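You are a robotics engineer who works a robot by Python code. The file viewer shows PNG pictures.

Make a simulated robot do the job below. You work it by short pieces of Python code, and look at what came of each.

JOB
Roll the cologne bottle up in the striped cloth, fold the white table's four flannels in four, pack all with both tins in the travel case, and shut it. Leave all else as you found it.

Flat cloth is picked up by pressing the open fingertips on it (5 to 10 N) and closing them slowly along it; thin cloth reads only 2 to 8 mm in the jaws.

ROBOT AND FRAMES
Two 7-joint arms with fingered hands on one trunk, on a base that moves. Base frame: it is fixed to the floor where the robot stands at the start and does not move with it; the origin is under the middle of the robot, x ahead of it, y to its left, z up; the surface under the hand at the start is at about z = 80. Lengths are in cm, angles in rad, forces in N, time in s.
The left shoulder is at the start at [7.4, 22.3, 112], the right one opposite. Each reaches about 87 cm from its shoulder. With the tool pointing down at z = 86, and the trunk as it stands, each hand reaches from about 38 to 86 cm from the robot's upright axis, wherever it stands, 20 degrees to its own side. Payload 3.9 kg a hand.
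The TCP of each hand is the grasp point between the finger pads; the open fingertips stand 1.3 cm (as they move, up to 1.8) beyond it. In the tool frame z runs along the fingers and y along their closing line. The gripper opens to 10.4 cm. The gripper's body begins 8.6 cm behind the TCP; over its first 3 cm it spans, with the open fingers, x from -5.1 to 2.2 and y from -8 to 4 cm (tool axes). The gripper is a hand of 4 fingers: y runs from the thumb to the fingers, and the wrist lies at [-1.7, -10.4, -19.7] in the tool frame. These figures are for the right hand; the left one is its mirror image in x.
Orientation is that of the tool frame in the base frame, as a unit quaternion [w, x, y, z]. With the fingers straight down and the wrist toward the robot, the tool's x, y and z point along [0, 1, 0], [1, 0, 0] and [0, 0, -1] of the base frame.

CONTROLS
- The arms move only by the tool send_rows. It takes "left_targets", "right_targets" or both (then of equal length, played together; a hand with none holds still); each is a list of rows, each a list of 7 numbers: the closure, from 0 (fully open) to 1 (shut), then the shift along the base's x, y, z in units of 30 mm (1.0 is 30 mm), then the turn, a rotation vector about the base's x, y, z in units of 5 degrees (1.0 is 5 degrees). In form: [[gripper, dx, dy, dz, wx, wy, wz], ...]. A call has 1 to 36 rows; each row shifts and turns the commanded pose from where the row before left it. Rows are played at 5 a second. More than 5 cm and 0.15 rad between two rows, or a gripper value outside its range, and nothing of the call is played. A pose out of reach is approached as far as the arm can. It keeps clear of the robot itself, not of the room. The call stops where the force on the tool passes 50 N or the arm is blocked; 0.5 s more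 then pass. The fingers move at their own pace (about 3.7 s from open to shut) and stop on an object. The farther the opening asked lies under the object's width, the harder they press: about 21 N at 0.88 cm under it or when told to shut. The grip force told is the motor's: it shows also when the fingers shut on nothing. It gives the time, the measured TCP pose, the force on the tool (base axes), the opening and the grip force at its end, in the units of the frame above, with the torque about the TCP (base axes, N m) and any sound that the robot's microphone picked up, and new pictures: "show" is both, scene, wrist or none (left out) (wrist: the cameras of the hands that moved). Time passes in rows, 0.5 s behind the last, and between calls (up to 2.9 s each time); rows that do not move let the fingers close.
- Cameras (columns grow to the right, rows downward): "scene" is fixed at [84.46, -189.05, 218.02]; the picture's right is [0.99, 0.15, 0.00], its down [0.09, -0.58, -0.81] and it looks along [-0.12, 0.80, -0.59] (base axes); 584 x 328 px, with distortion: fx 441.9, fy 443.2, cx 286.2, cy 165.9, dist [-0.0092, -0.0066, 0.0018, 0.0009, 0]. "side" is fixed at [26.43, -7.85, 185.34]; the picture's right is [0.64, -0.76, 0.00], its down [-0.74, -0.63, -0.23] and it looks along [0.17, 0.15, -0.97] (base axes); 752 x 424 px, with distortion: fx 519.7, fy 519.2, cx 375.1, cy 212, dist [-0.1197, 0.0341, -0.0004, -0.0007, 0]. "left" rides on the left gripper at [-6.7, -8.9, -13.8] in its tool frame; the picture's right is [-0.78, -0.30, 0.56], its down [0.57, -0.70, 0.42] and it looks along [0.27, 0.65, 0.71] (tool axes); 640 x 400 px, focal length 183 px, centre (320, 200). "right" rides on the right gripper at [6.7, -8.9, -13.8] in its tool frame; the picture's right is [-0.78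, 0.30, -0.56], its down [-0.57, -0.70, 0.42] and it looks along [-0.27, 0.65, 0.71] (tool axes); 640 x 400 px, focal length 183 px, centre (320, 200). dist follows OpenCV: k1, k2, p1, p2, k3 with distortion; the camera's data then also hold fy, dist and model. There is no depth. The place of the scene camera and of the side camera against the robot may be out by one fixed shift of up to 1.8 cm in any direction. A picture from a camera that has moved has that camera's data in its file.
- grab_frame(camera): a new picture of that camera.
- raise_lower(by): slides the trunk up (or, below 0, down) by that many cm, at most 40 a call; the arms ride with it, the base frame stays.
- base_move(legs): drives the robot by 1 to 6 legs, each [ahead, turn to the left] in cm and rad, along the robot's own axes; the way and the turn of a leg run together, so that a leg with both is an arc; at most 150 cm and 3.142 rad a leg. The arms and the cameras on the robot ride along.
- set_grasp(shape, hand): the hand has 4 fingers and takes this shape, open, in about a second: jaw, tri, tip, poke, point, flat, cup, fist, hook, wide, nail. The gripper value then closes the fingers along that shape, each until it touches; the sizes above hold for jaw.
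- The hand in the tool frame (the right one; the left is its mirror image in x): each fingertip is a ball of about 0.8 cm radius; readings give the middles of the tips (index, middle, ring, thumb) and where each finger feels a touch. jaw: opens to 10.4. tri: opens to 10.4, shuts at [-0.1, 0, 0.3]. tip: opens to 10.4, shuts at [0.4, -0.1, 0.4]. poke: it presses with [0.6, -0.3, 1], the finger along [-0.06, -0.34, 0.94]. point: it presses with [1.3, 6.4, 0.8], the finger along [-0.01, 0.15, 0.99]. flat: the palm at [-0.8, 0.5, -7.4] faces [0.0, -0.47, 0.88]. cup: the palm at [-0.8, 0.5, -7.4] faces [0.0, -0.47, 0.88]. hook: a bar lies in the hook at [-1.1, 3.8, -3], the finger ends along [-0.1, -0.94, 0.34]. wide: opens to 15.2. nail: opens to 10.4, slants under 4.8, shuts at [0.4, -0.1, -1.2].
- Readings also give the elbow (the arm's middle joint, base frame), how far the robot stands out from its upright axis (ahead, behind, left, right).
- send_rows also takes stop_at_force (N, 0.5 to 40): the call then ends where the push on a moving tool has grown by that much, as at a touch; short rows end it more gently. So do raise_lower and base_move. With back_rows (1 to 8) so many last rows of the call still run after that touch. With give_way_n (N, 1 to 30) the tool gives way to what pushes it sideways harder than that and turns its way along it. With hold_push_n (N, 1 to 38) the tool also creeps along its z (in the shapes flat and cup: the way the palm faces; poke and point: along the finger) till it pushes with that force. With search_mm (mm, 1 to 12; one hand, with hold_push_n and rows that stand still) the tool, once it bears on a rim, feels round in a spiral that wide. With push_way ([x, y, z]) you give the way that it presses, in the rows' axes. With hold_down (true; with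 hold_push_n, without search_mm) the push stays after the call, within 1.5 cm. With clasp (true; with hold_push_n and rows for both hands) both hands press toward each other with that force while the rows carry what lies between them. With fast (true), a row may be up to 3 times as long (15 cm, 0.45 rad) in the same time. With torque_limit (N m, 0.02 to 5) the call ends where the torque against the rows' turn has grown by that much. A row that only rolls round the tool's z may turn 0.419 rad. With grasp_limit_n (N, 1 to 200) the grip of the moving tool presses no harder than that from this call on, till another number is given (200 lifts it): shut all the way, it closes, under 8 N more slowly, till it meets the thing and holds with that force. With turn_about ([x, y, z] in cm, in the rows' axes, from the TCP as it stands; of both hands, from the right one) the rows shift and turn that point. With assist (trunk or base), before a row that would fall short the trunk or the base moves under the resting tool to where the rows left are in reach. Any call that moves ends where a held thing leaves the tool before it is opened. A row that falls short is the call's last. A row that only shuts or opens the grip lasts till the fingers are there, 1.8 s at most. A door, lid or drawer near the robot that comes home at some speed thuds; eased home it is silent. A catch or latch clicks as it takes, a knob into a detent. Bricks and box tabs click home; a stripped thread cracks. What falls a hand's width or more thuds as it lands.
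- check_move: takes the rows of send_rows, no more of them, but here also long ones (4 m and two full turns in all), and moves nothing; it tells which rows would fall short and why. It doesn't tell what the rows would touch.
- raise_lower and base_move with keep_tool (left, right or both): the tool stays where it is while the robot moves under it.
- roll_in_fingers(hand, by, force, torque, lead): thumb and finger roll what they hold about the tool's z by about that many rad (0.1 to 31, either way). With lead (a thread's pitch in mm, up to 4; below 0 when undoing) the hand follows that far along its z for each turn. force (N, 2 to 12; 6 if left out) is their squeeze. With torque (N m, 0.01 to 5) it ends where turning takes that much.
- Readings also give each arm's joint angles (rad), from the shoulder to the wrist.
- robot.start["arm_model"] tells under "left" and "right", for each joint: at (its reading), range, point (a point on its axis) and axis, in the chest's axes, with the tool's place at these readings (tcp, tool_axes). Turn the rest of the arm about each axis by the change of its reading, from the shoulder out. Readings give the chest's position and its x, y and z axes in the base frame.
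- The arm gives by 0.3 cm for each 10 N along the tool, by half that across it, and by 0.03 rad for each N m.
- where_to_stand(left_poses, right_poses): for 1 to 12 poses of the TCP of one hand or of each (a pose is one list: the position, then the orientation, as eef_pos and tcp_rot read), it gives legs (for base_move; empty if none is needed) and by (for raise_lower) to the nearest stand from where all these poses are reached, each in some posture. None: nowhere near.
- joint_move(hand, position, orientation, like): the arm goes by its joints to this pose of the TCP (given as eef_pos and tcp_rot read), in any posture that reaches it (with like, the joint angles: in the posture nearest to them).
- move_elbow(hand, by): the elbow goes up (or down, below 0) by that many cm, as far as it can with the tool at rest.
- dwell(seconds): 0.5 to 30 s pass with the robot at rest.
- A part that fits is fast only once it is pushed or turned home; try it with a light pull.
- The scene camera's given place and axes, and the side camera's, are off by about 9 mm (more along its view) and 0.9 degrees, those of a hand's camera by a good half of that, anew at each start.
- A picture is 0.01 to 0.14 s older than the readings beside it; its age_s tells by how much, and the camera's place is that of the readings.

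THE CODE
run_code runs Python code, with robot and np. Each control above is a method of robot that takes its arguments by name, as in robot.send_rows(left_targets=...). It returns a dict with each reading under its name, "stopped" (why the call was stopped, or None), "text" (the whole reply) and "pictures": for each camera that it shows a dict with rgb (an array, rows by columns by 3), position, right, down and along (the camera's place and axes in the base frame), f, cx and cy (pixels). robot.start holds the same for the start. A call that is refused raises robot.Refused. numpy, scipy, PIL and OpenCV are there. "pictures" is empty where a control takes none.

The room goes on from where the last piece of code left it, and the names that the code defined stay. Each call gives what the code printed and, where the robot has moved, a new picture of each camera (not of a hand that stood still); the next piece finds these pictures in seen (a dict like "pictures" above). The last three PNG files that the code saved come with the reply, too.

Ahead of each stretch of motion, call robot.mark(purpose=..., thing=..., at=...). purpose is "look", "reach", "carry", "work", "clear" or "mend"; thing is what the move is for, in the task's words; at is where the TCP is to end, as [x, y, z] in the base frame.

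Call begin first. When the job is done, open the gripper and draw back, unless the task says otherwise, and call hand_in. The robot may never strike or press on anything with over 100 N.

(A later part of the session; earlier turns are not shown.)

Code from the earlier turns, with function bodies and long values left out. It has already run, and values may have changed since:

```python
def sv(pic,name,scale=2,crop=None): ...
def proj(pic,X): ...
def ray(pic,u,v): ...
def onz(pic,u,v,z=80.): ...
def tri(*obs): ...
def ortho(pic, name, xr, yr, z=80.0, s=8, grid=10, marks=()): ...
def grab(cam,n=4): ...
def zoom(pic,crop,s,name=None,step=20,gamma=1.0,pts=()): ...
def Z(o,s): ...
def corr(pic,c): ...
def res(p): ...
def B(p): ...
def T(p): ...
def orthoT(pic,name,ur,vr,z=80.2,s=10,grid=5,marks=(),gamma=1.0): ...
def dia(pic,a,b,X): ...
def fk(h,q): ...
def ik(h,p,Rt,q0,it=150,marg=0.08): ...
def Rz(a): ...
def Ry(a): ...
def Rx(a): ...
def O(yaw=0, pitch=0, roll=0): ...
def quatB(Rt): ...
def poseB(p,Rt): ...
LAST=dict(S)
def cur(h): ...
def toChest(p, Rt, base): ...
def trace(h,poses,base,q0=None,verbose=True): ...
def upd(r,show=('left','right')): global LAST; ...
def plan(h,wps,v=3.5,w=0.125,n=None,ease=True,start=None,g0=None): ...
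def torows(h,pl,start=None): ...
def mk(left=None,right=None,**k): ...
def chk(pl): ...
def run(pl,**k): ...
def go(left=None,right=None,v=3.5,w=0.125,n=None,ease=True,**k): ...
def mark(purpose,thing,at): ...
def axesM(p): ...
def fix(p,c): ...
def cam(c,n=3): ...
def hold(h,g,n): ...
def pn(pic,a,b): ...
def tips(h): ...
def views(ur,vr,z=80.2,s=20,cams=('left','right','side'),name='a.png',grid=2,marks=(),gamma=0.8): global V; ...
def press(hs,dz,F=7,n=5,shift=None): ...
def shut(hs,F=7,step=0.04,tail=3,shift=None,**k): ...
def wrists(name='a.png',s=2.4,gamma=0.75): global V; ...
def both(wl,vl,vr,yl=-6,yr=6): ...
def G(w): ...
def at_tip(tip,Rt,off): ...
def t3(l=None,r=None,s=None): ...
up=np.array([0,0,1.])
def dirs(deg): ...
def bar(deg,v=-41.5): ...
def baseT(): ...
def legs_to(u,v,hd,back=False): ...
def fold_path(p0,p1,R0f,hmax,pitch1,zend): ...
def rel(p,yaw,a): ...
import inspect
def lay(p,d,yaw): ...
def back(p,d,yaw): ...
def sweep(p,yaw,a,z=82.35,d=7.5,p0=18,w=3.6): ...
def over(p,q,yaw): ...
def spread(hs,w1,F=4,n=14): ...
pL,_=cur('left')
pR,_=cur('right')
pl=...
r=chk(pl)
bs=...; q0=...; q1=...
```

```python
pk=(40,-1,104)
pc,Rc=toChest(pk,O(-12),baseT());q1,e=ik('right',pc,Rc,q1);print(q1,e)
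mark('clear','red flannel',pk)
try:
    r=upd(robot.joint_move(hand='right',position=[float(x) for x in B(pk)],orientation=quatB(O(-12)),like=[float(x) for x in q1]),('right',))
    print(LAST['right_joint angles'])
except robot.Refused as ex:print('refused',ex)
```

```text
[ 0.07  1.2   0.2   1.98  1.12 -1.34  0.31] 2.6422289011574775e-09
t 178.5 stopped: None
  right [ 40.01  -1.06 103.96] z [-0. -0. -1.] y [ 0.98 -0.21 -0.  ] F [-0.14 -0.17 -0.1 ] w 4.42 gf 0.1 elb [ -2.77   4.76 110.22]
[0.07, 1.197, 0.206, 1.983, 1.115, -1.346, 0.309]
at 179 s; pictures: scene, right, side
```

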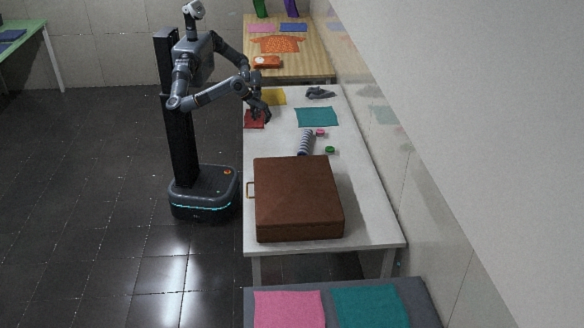

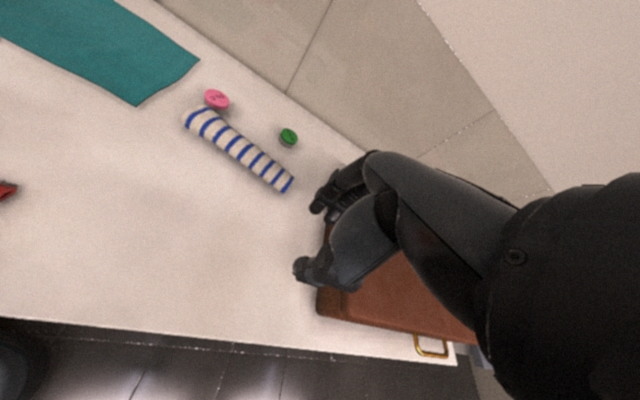

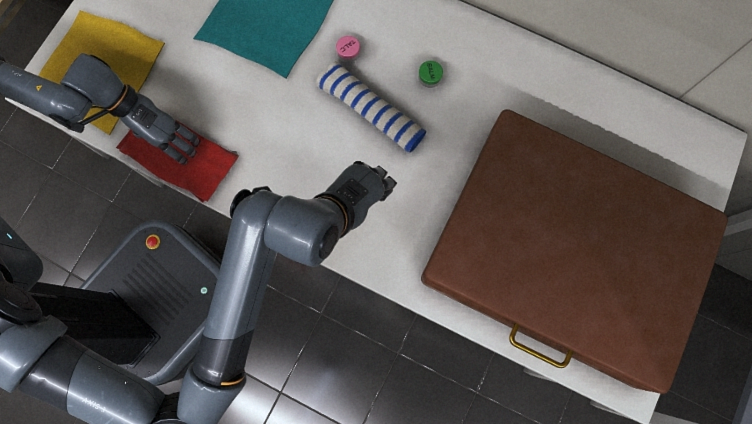

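```python
mark('work','red flannel',(36.7,42.5,81.8))
press(('left',),1.95,F=7,n=2,shift={'left':(0.05,-0.2,0)})
print(tips('left'))
shut(('left',),F=7,step=0.045)
print(tips('left'))
V={'left':cam('left'),'side':cam('side')}
zoom(V['left'],(160,80,560,400),3.5,'a.png',40,0.7)
orthoT(V['side'],'b.png',(26,48),(26,60),80.8,24,2,(),0.7)
```

```text
t 179.8 stopped: None
  left [36.72 42.53 81.6 ] z [ 0.01 -0.   -1.  ] y [-0.05 -1.    0.  ] F [0.12 2.23 9.6 ] w 6.85 gf 0.0 elb [ 28.82  86.46 100.2 ]
   > left_mean force: [-0.37, 1.68, 9.53]
   > right_mean force: [-0.08, 0.05, 0.1]
   > left joints allow a turn about the tool's z of: [3.491, -2.094]
[[35.32 38.4  81.28]
 [37.63 38.25 81.15]
 [39.75 38.18 81.63]
 [36.92 46.92 81.3 ]]
t 184.1 stopped: None
  left [36.72 42.45 81.67] z [ 0.01  0.   -1.  ] y [-0.05 -1.   -0.  ] F [-0.44 -0.1   8.3 ] w 1.15 gf 21.0 elb [ 28.9   86.46 100.2 ]
   > left_mean force: [0.06, -0.42, 7.13]
   > right_mean force: [-0.01, 0.05, 0.13]
   > left joints allow a turn about the tool's z of: [3.491, -2.094]
[[35.88 41.09 81.3 ]
 [37.76 41.04 81.26]
 [39.63 41.33 81.5 ]
 [36.64 43.4  81.62]]
at 184 s; pictures: scene, left, side, a.png, b.png
```

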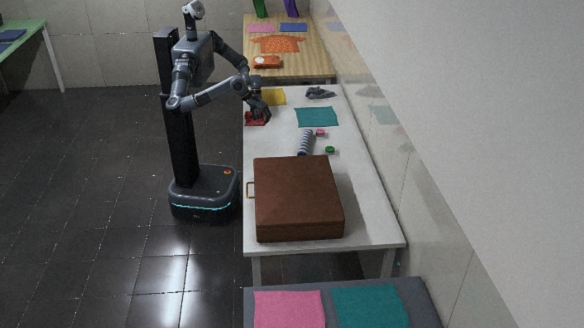

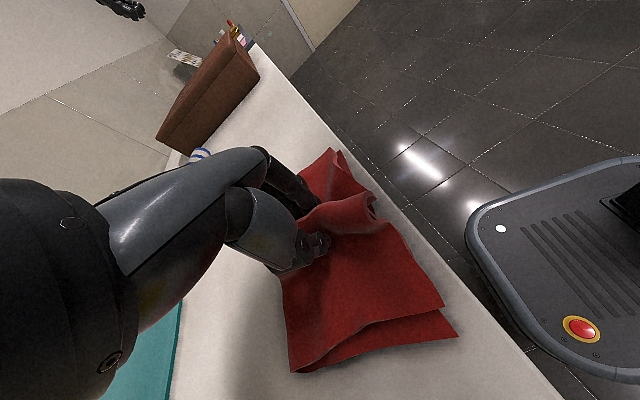

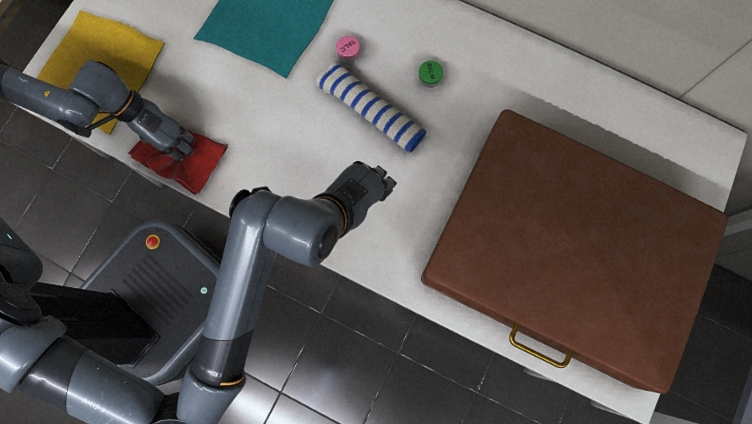

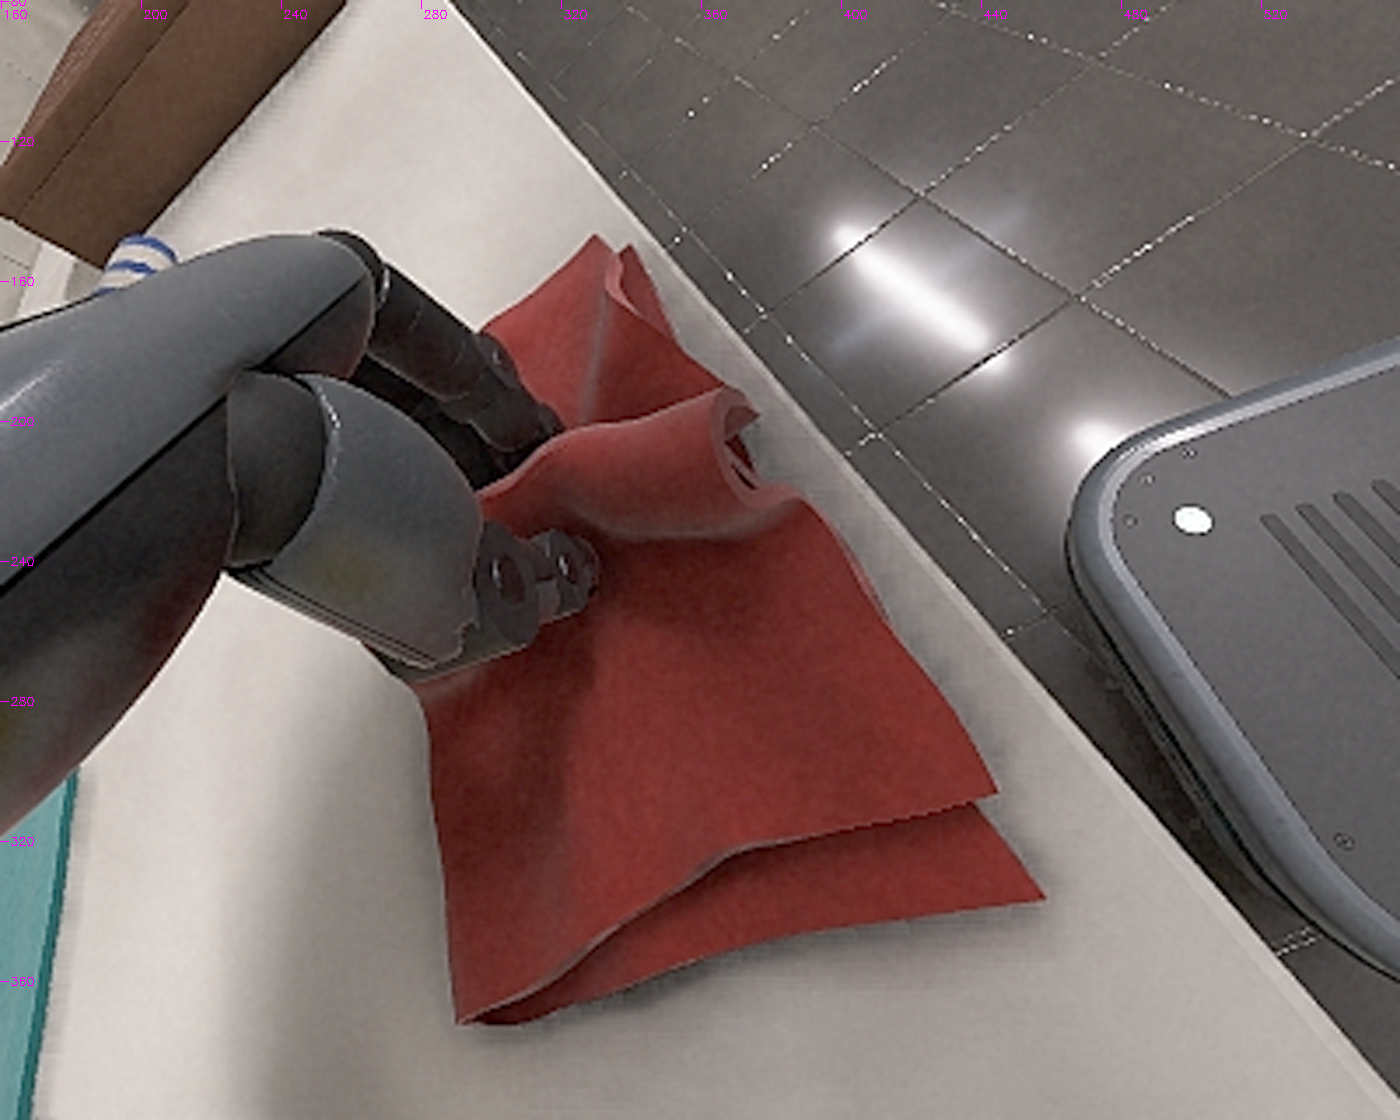

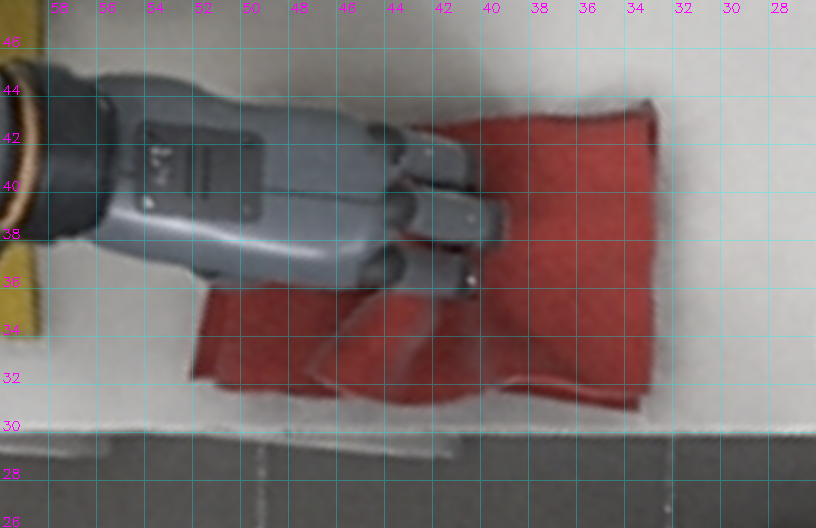

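```python
pl=mk(left=[((36.9,42.3,87),O(-93),1),((37.6,39,93),O(-93,3),1),((39,26,95),O(-91,12),1),((39.5,13,94),O(-90,25),1)],v=3.0)
r=chk(pl)
if 'every row' in r['text']:
    mark('work','red flannel',pl['left'][-1][0])
    run(pl)
    wrists('a.png')
    sc=cam('scene',5);zoom(sc,(230,80,330,160),10,'b.png',20,0.7)
```

```text
16 rows: every row is in reach
left fingertips at the last pose, as now bent (base frame): [[34.9, 20.3, 93.9], [36.8, 20.8, 93.9], [38.5, 21.8, 94.0], [35.1, 22.7, 93.2]]
t 188.1 stopped: None
  left [39.52 13.12 93.65] z [ 0.   -0.42 -0.91] y [ 0.   -0.91  0.42] F [0.02 0.51 0.1 ] w 0.9 gf 21.2 elb [ 32.8   64.76 103.48]
   > left joints allow a turn about the tool's z of: [1.047, -0.524]
at 189 s; pictures: scene, left, side, a.png, b.png
```

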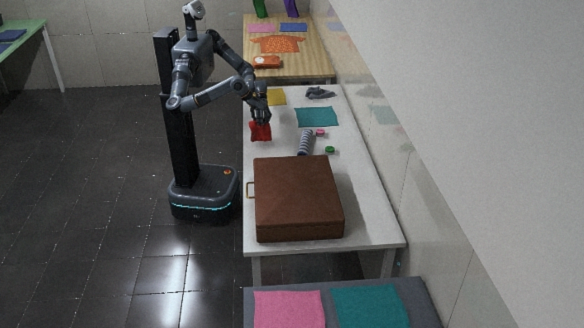

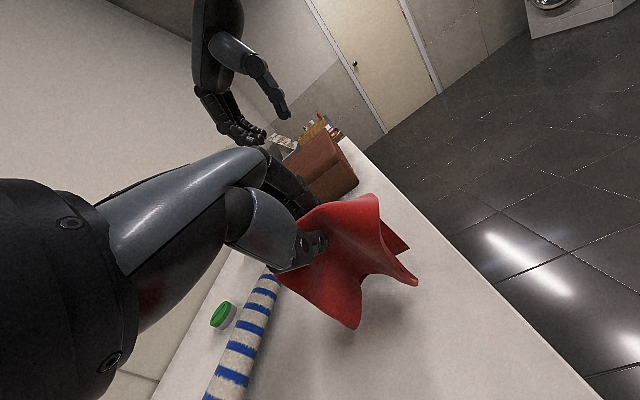

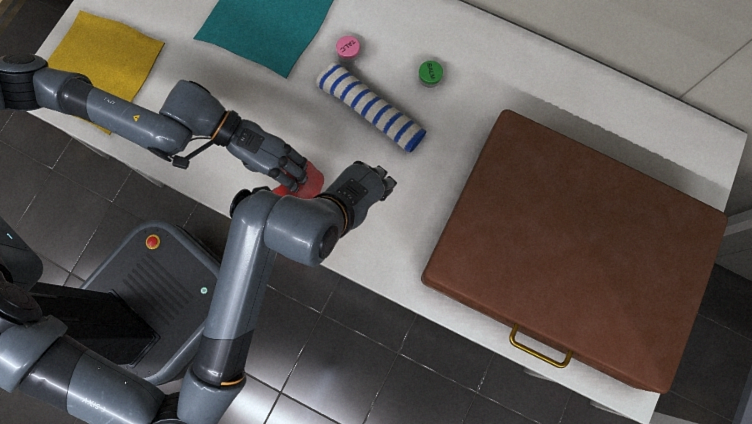

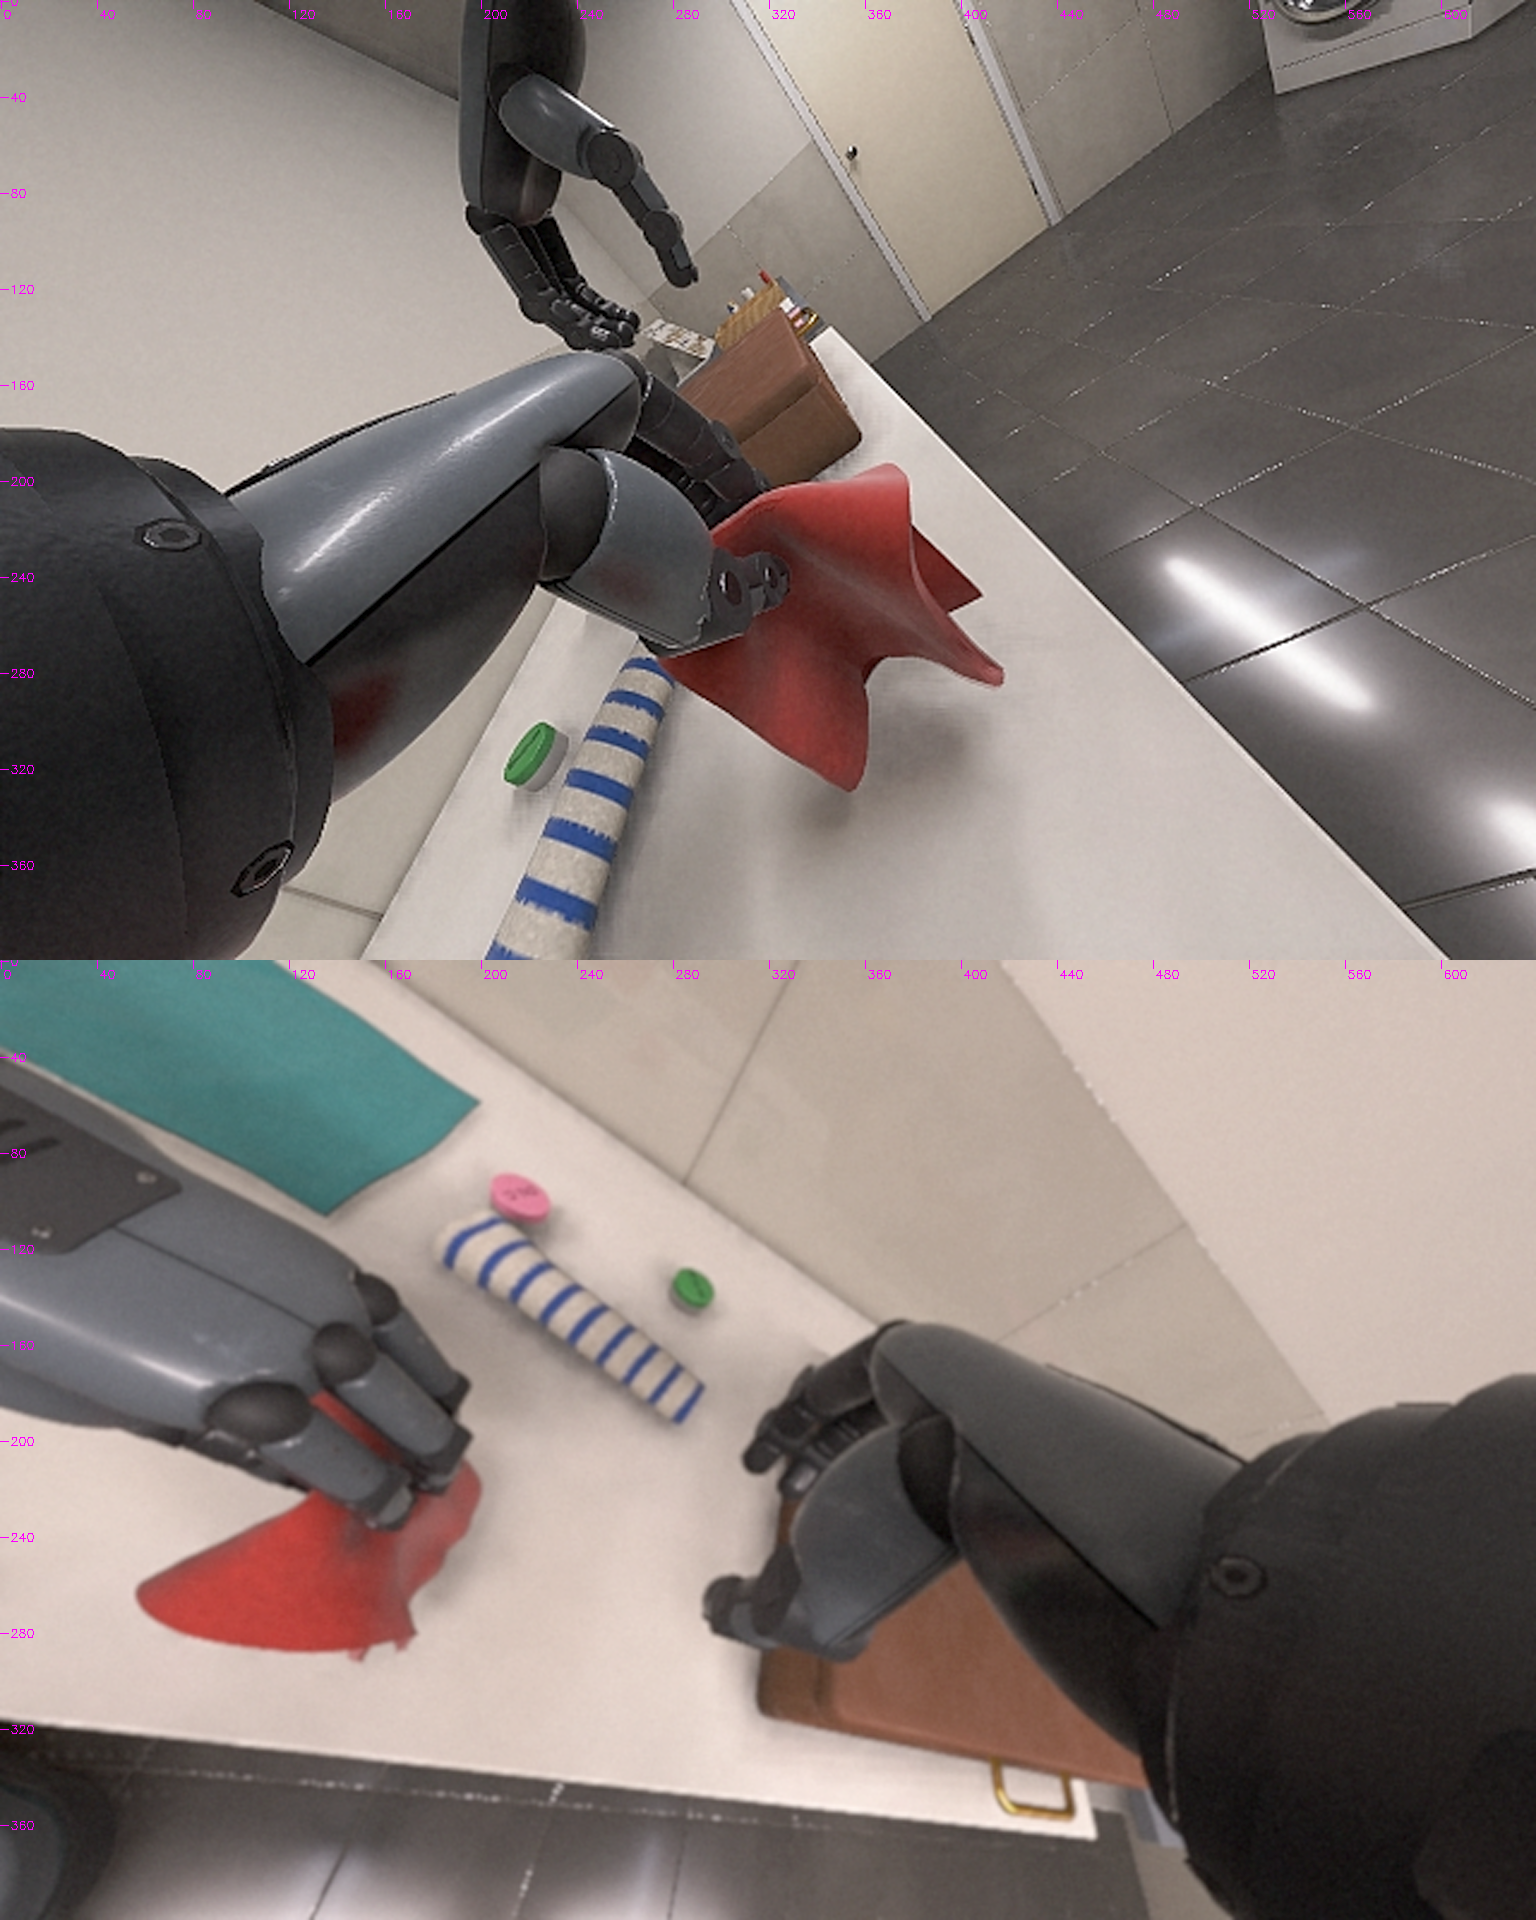

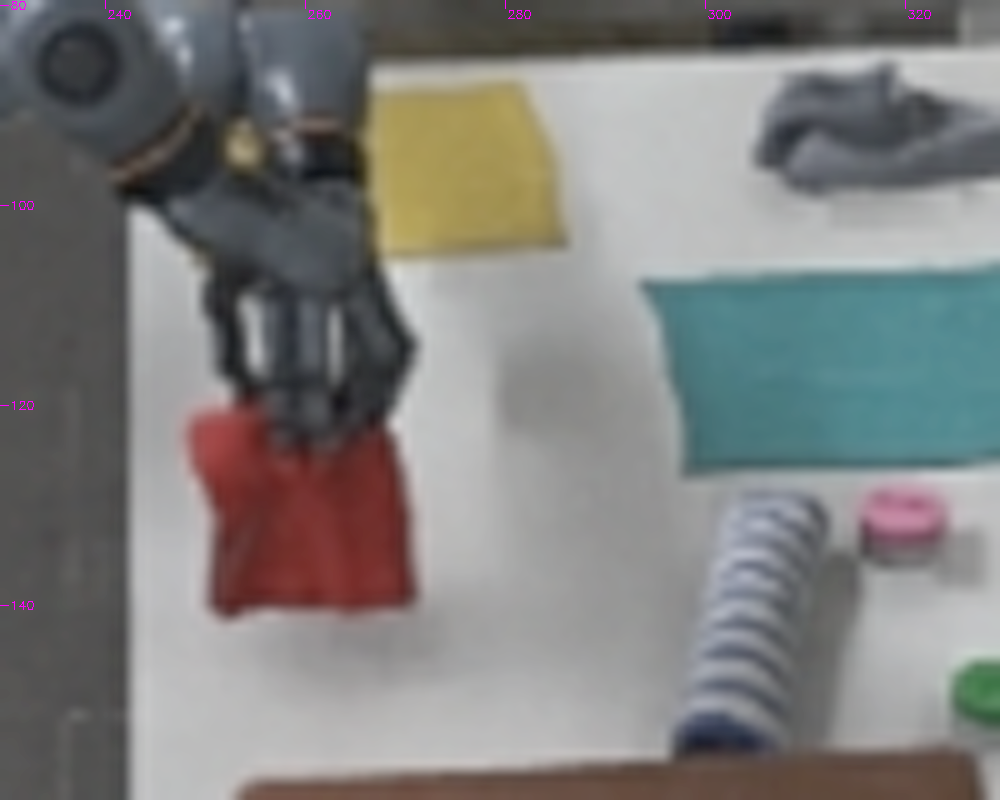

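```python
pl=mk(left=[((39.5,13.8,90),O(-90,30),1),((39.5,17.5,86.5),O(-90,35),1),((39.5,22,83.7),O(-90,35),1),((39.5,24.5,82.7),O(-90,35),1)],v=2.0)
r=chk(pl)
if 'every row' in r['text']:
    mark('work','red flannel',pl['left'][-1][0])
    run(pl)
    wrists('a.png')
    S=cam('side',5)
    orthoT(S,'b.png',(28,52),(4,36),80.8,28,2,(),0.7)
```

```text
11 rows: every row is in reach
left fingertips at the last pose, as now bent (base frame): [[32.3, 31.3, 83.2], [34.2, 31.8, 83.2], [35.8, 33.1, 83.1], [32.6, 33.6, 82.2]]
t 191.3 stopped: None
  left [39.5  24.51 82.73] z [-0.   -0.58 -0.82] y [-0.   -0.82  0.58] F [0.32 0.03 1.  ] w 0.9 gf 21.1 elb [31.2  77.49 99.31]
   > left joints allow a turn about the tool's z of: [0.0, -0.698]
at 191 s; pictures: scene, left, side, a.png, b.png
```

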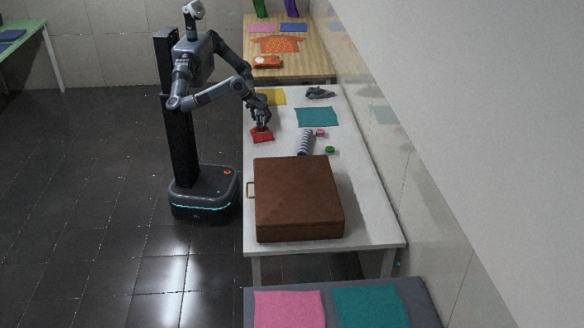

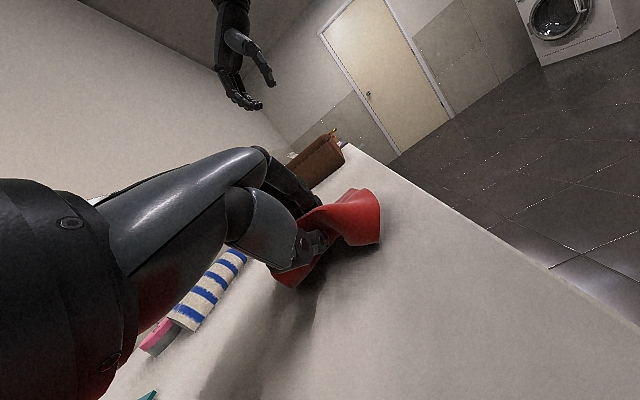

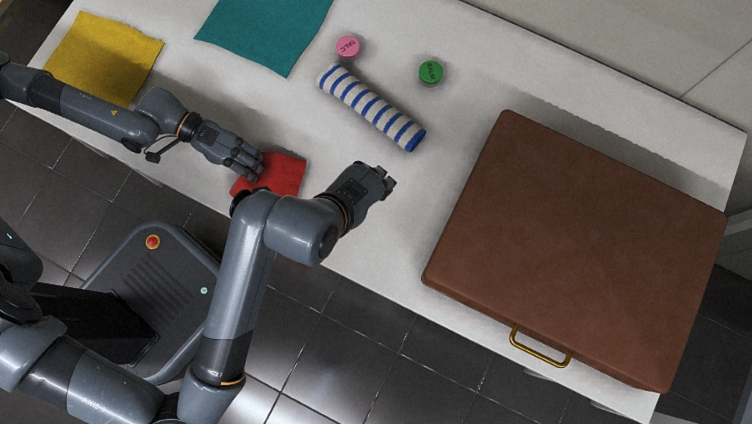

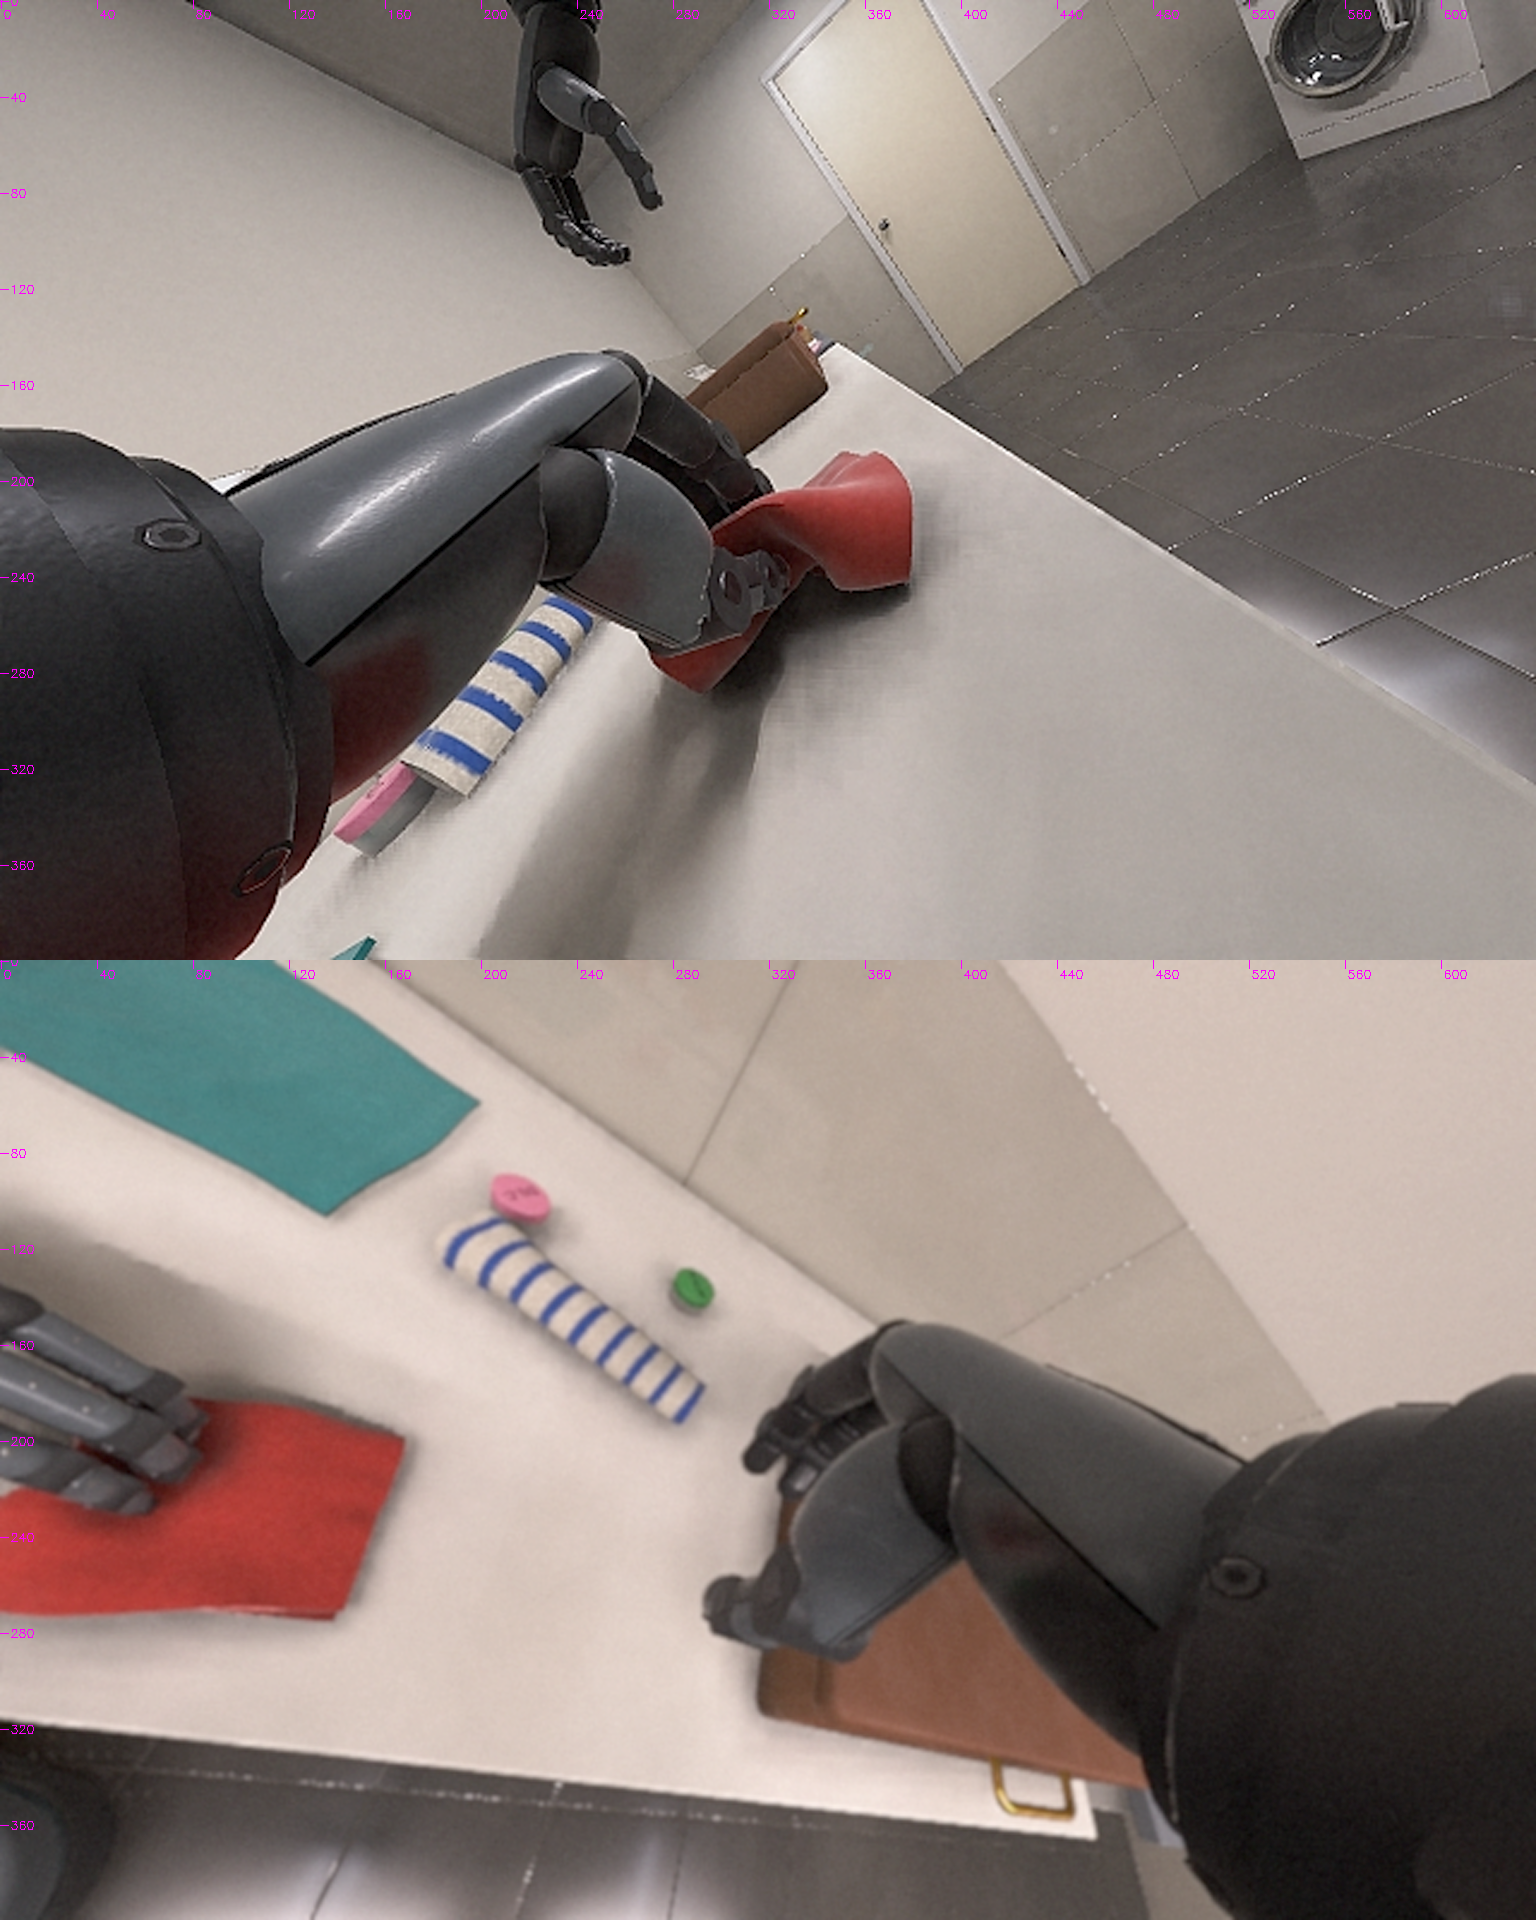

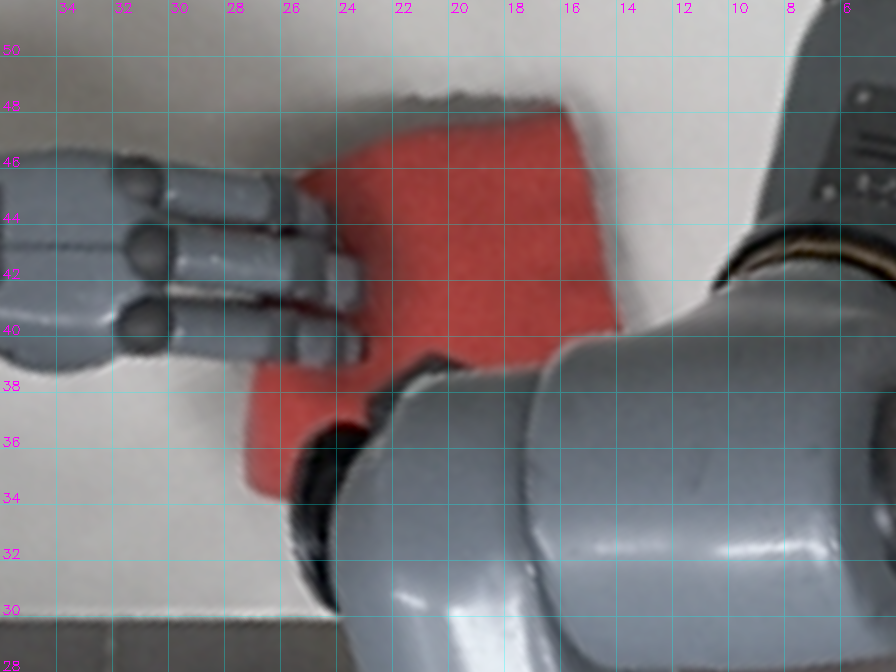

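```python
p,_=cur('left')
def letgo(p,yaw,pitch=35,w=4.4):
    y=Rz(yaw)@np.array([1.,0,0])
    return [(p-0.5*y+0.45*up,O(yaw,pitch),G(2.3)),(p-1.5*y+1.3*up,O(yaw,pitch-2),G(w)),(p-3.5*y+4*up,O(yaw,pitch-8),G(w))]
pl=mk(left=letgo(p,-90),v=1.6,ease=False)
mark('clear','red flannel',pl['left'][-1][0])
p2={'left':plan('left',[((47,36,91),O(-60,15),G(4.4)),((62,42.5,88),O(-20,3),G(4.4)),((68,43.5,83.2),O(-12,0),G(4.4))],start=pl['left'][-1][:2],g0=G(4.4))}
r=chk({'left':pl['left']+p2['left']})
if 'every row' in r['text']:
    run(pl)
    mark('reach','teal flannel',p2['left'][-1][0])
    run(p2)
    S=cam('side',5)
    orthoT(S,'b.png',(28,92),(4,62),80.6,16,2,(),0.7)
    wrists('a.png')
```

```text
26 rows: every row is in reach
left fingertips at the last pose, as now bent (base frame): [[57.6, 57.3, 82.7], [57.5, 59.2, 82.7], [56.7, 61.1, 83.2], [55.4, 58.1, 83.2]]
t 193.8 stopped: None
  left [39.54 28.04 86.74] z [ 0.   -0.46 -0.89] y [ 0.   -0.89  0.46] F [0.26 0.25 0.5 ] w 4.29 gf 0.1 elb [31.07 79.97 99.6 ]
   > left joints allow a turn about the tool's z of: [3.491, -1.047]
t 197.4 stopped: None
  left [67.98 43.41 83.16] z [-0. -0. -1.] y [ 0.98 -0.21 -0.  ] F [-0.06  0.63  0.1 ] w 4.29 gf 0.0 elb [ 33.04  71.39 101.29]
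   > left joints allow a turn about the tool's z of: [1.222, -1.047]
at 197 s; pictures: scene, left, side, b.png, a.png
```

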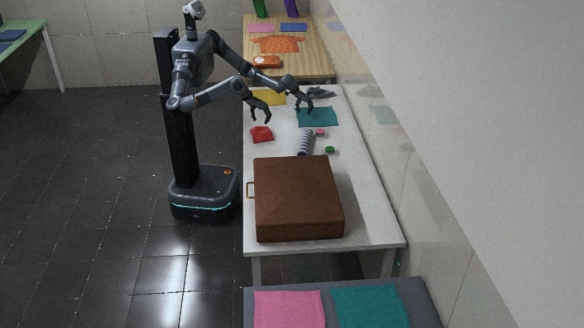

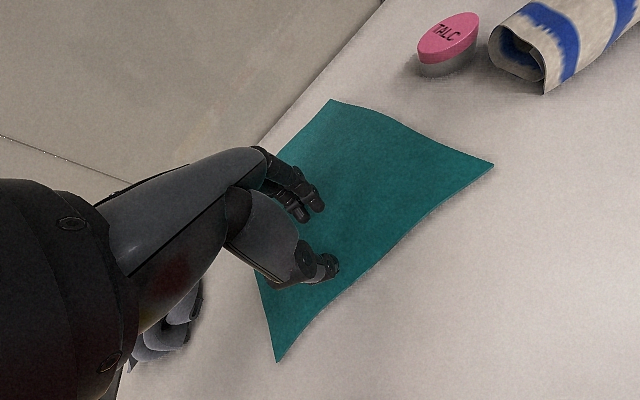

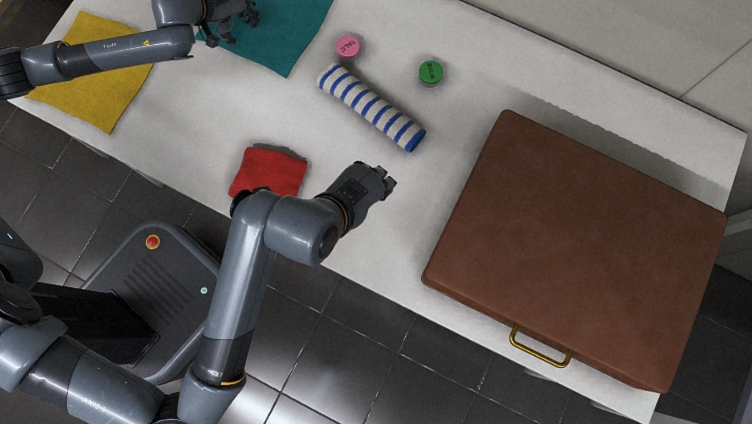

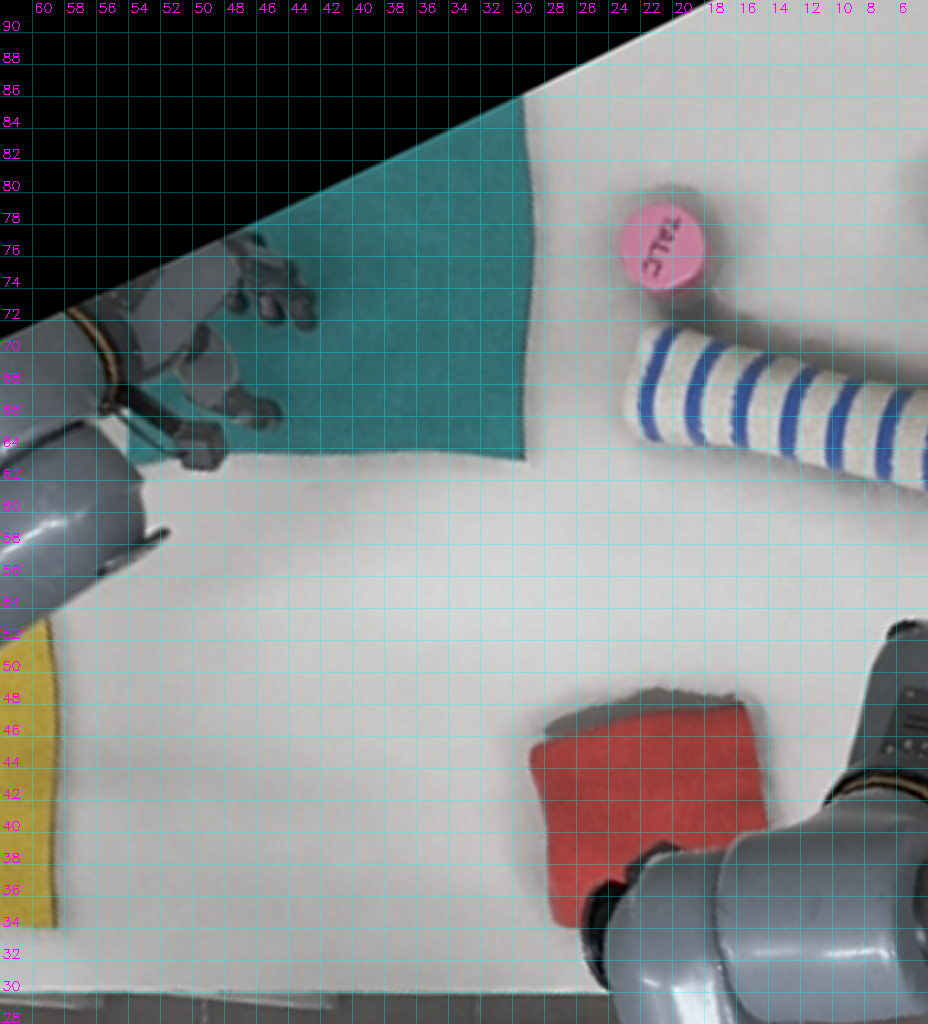

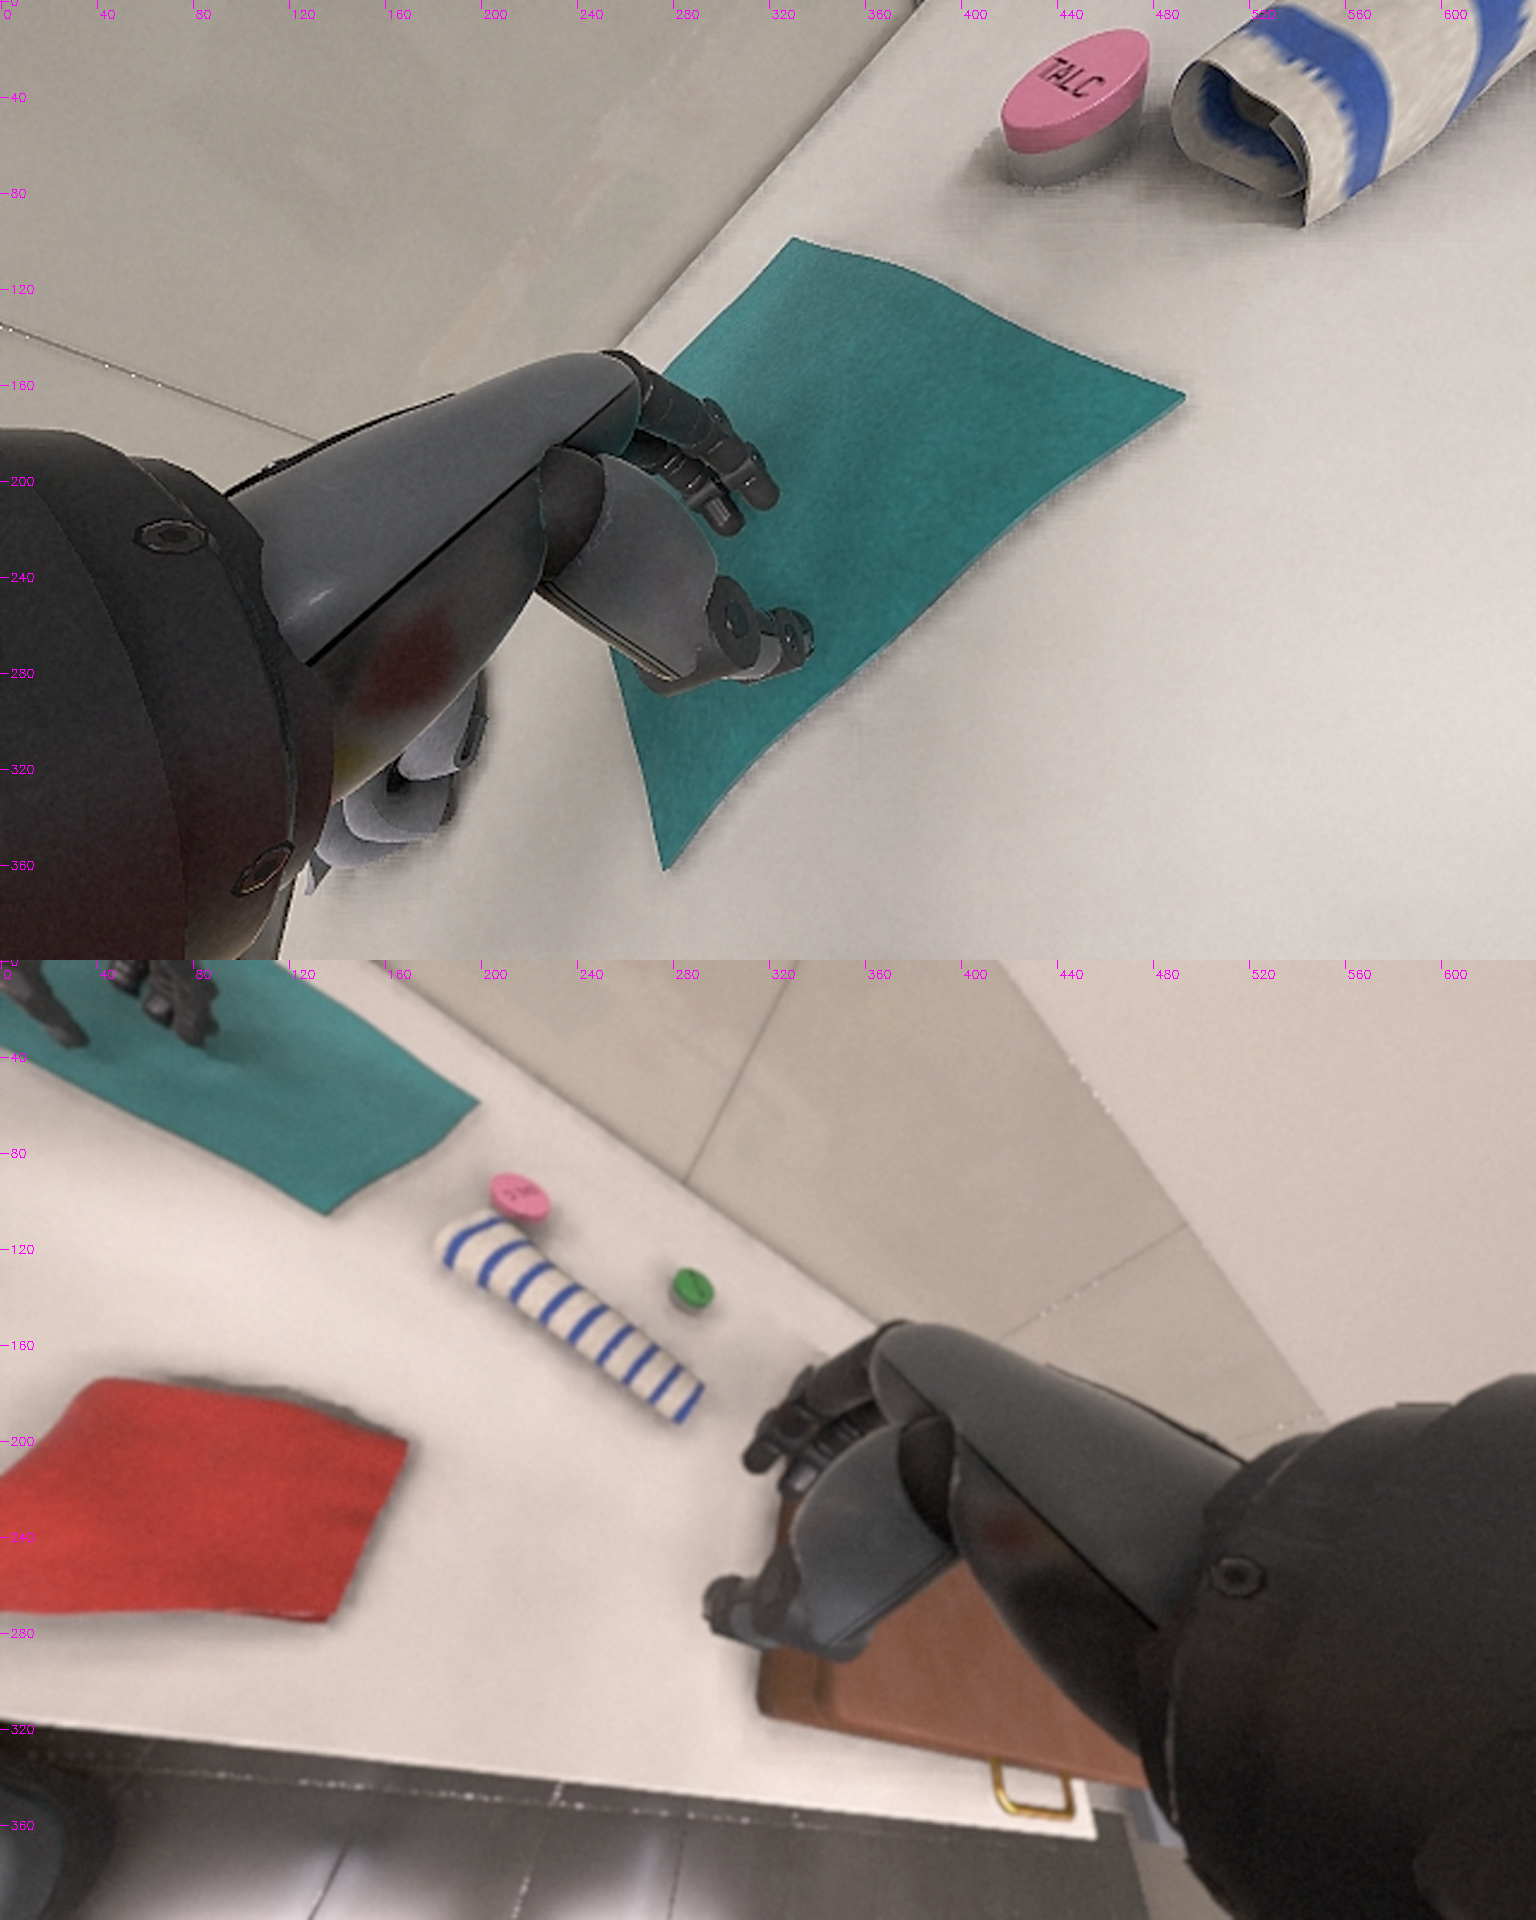

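```python
mark('work','teal flannel',(54.6,45.4,81.6))
p,Rt=cur('left')
press(('left',),1.65,F=4,n=1)
p,Rt=cur('left')
pl=mk(left=[(p+[-13.4,2.0,0],Rt,None)],v=2.5)
run(pl,hold_push_n=4)
views((44,80),(26,62),z=80.3,s=20,cams=('left','side'),name='a.png')
```

```text
t 198.4 stopped: None
  left [67.97 43.41 81.43] z [ 0. -0. -1.] y [ 0.98 -0.21  0.  ] F [0.04 0.61 6.9 ] w 4.32 gf 0.1 elb [ 32.66  71.07 101.01]
   > left joints allow a turn about the tool's z of: [1.222, -0.873]
t 200.2 stopped: None
  left [54.66 45.42 81.5 ] z [ 0. -0. -1.] y [ 0.98 -0.21  0.  ] F [1.55 0.04 4.8 ] w 4.19 gf 0.1 elb [25.21 77.36 94.9 ]
   > left joints allow a turn about the tool's z of: [2.793, -1.222]
at 200 s; pictures: scene, left, side, a.png
```

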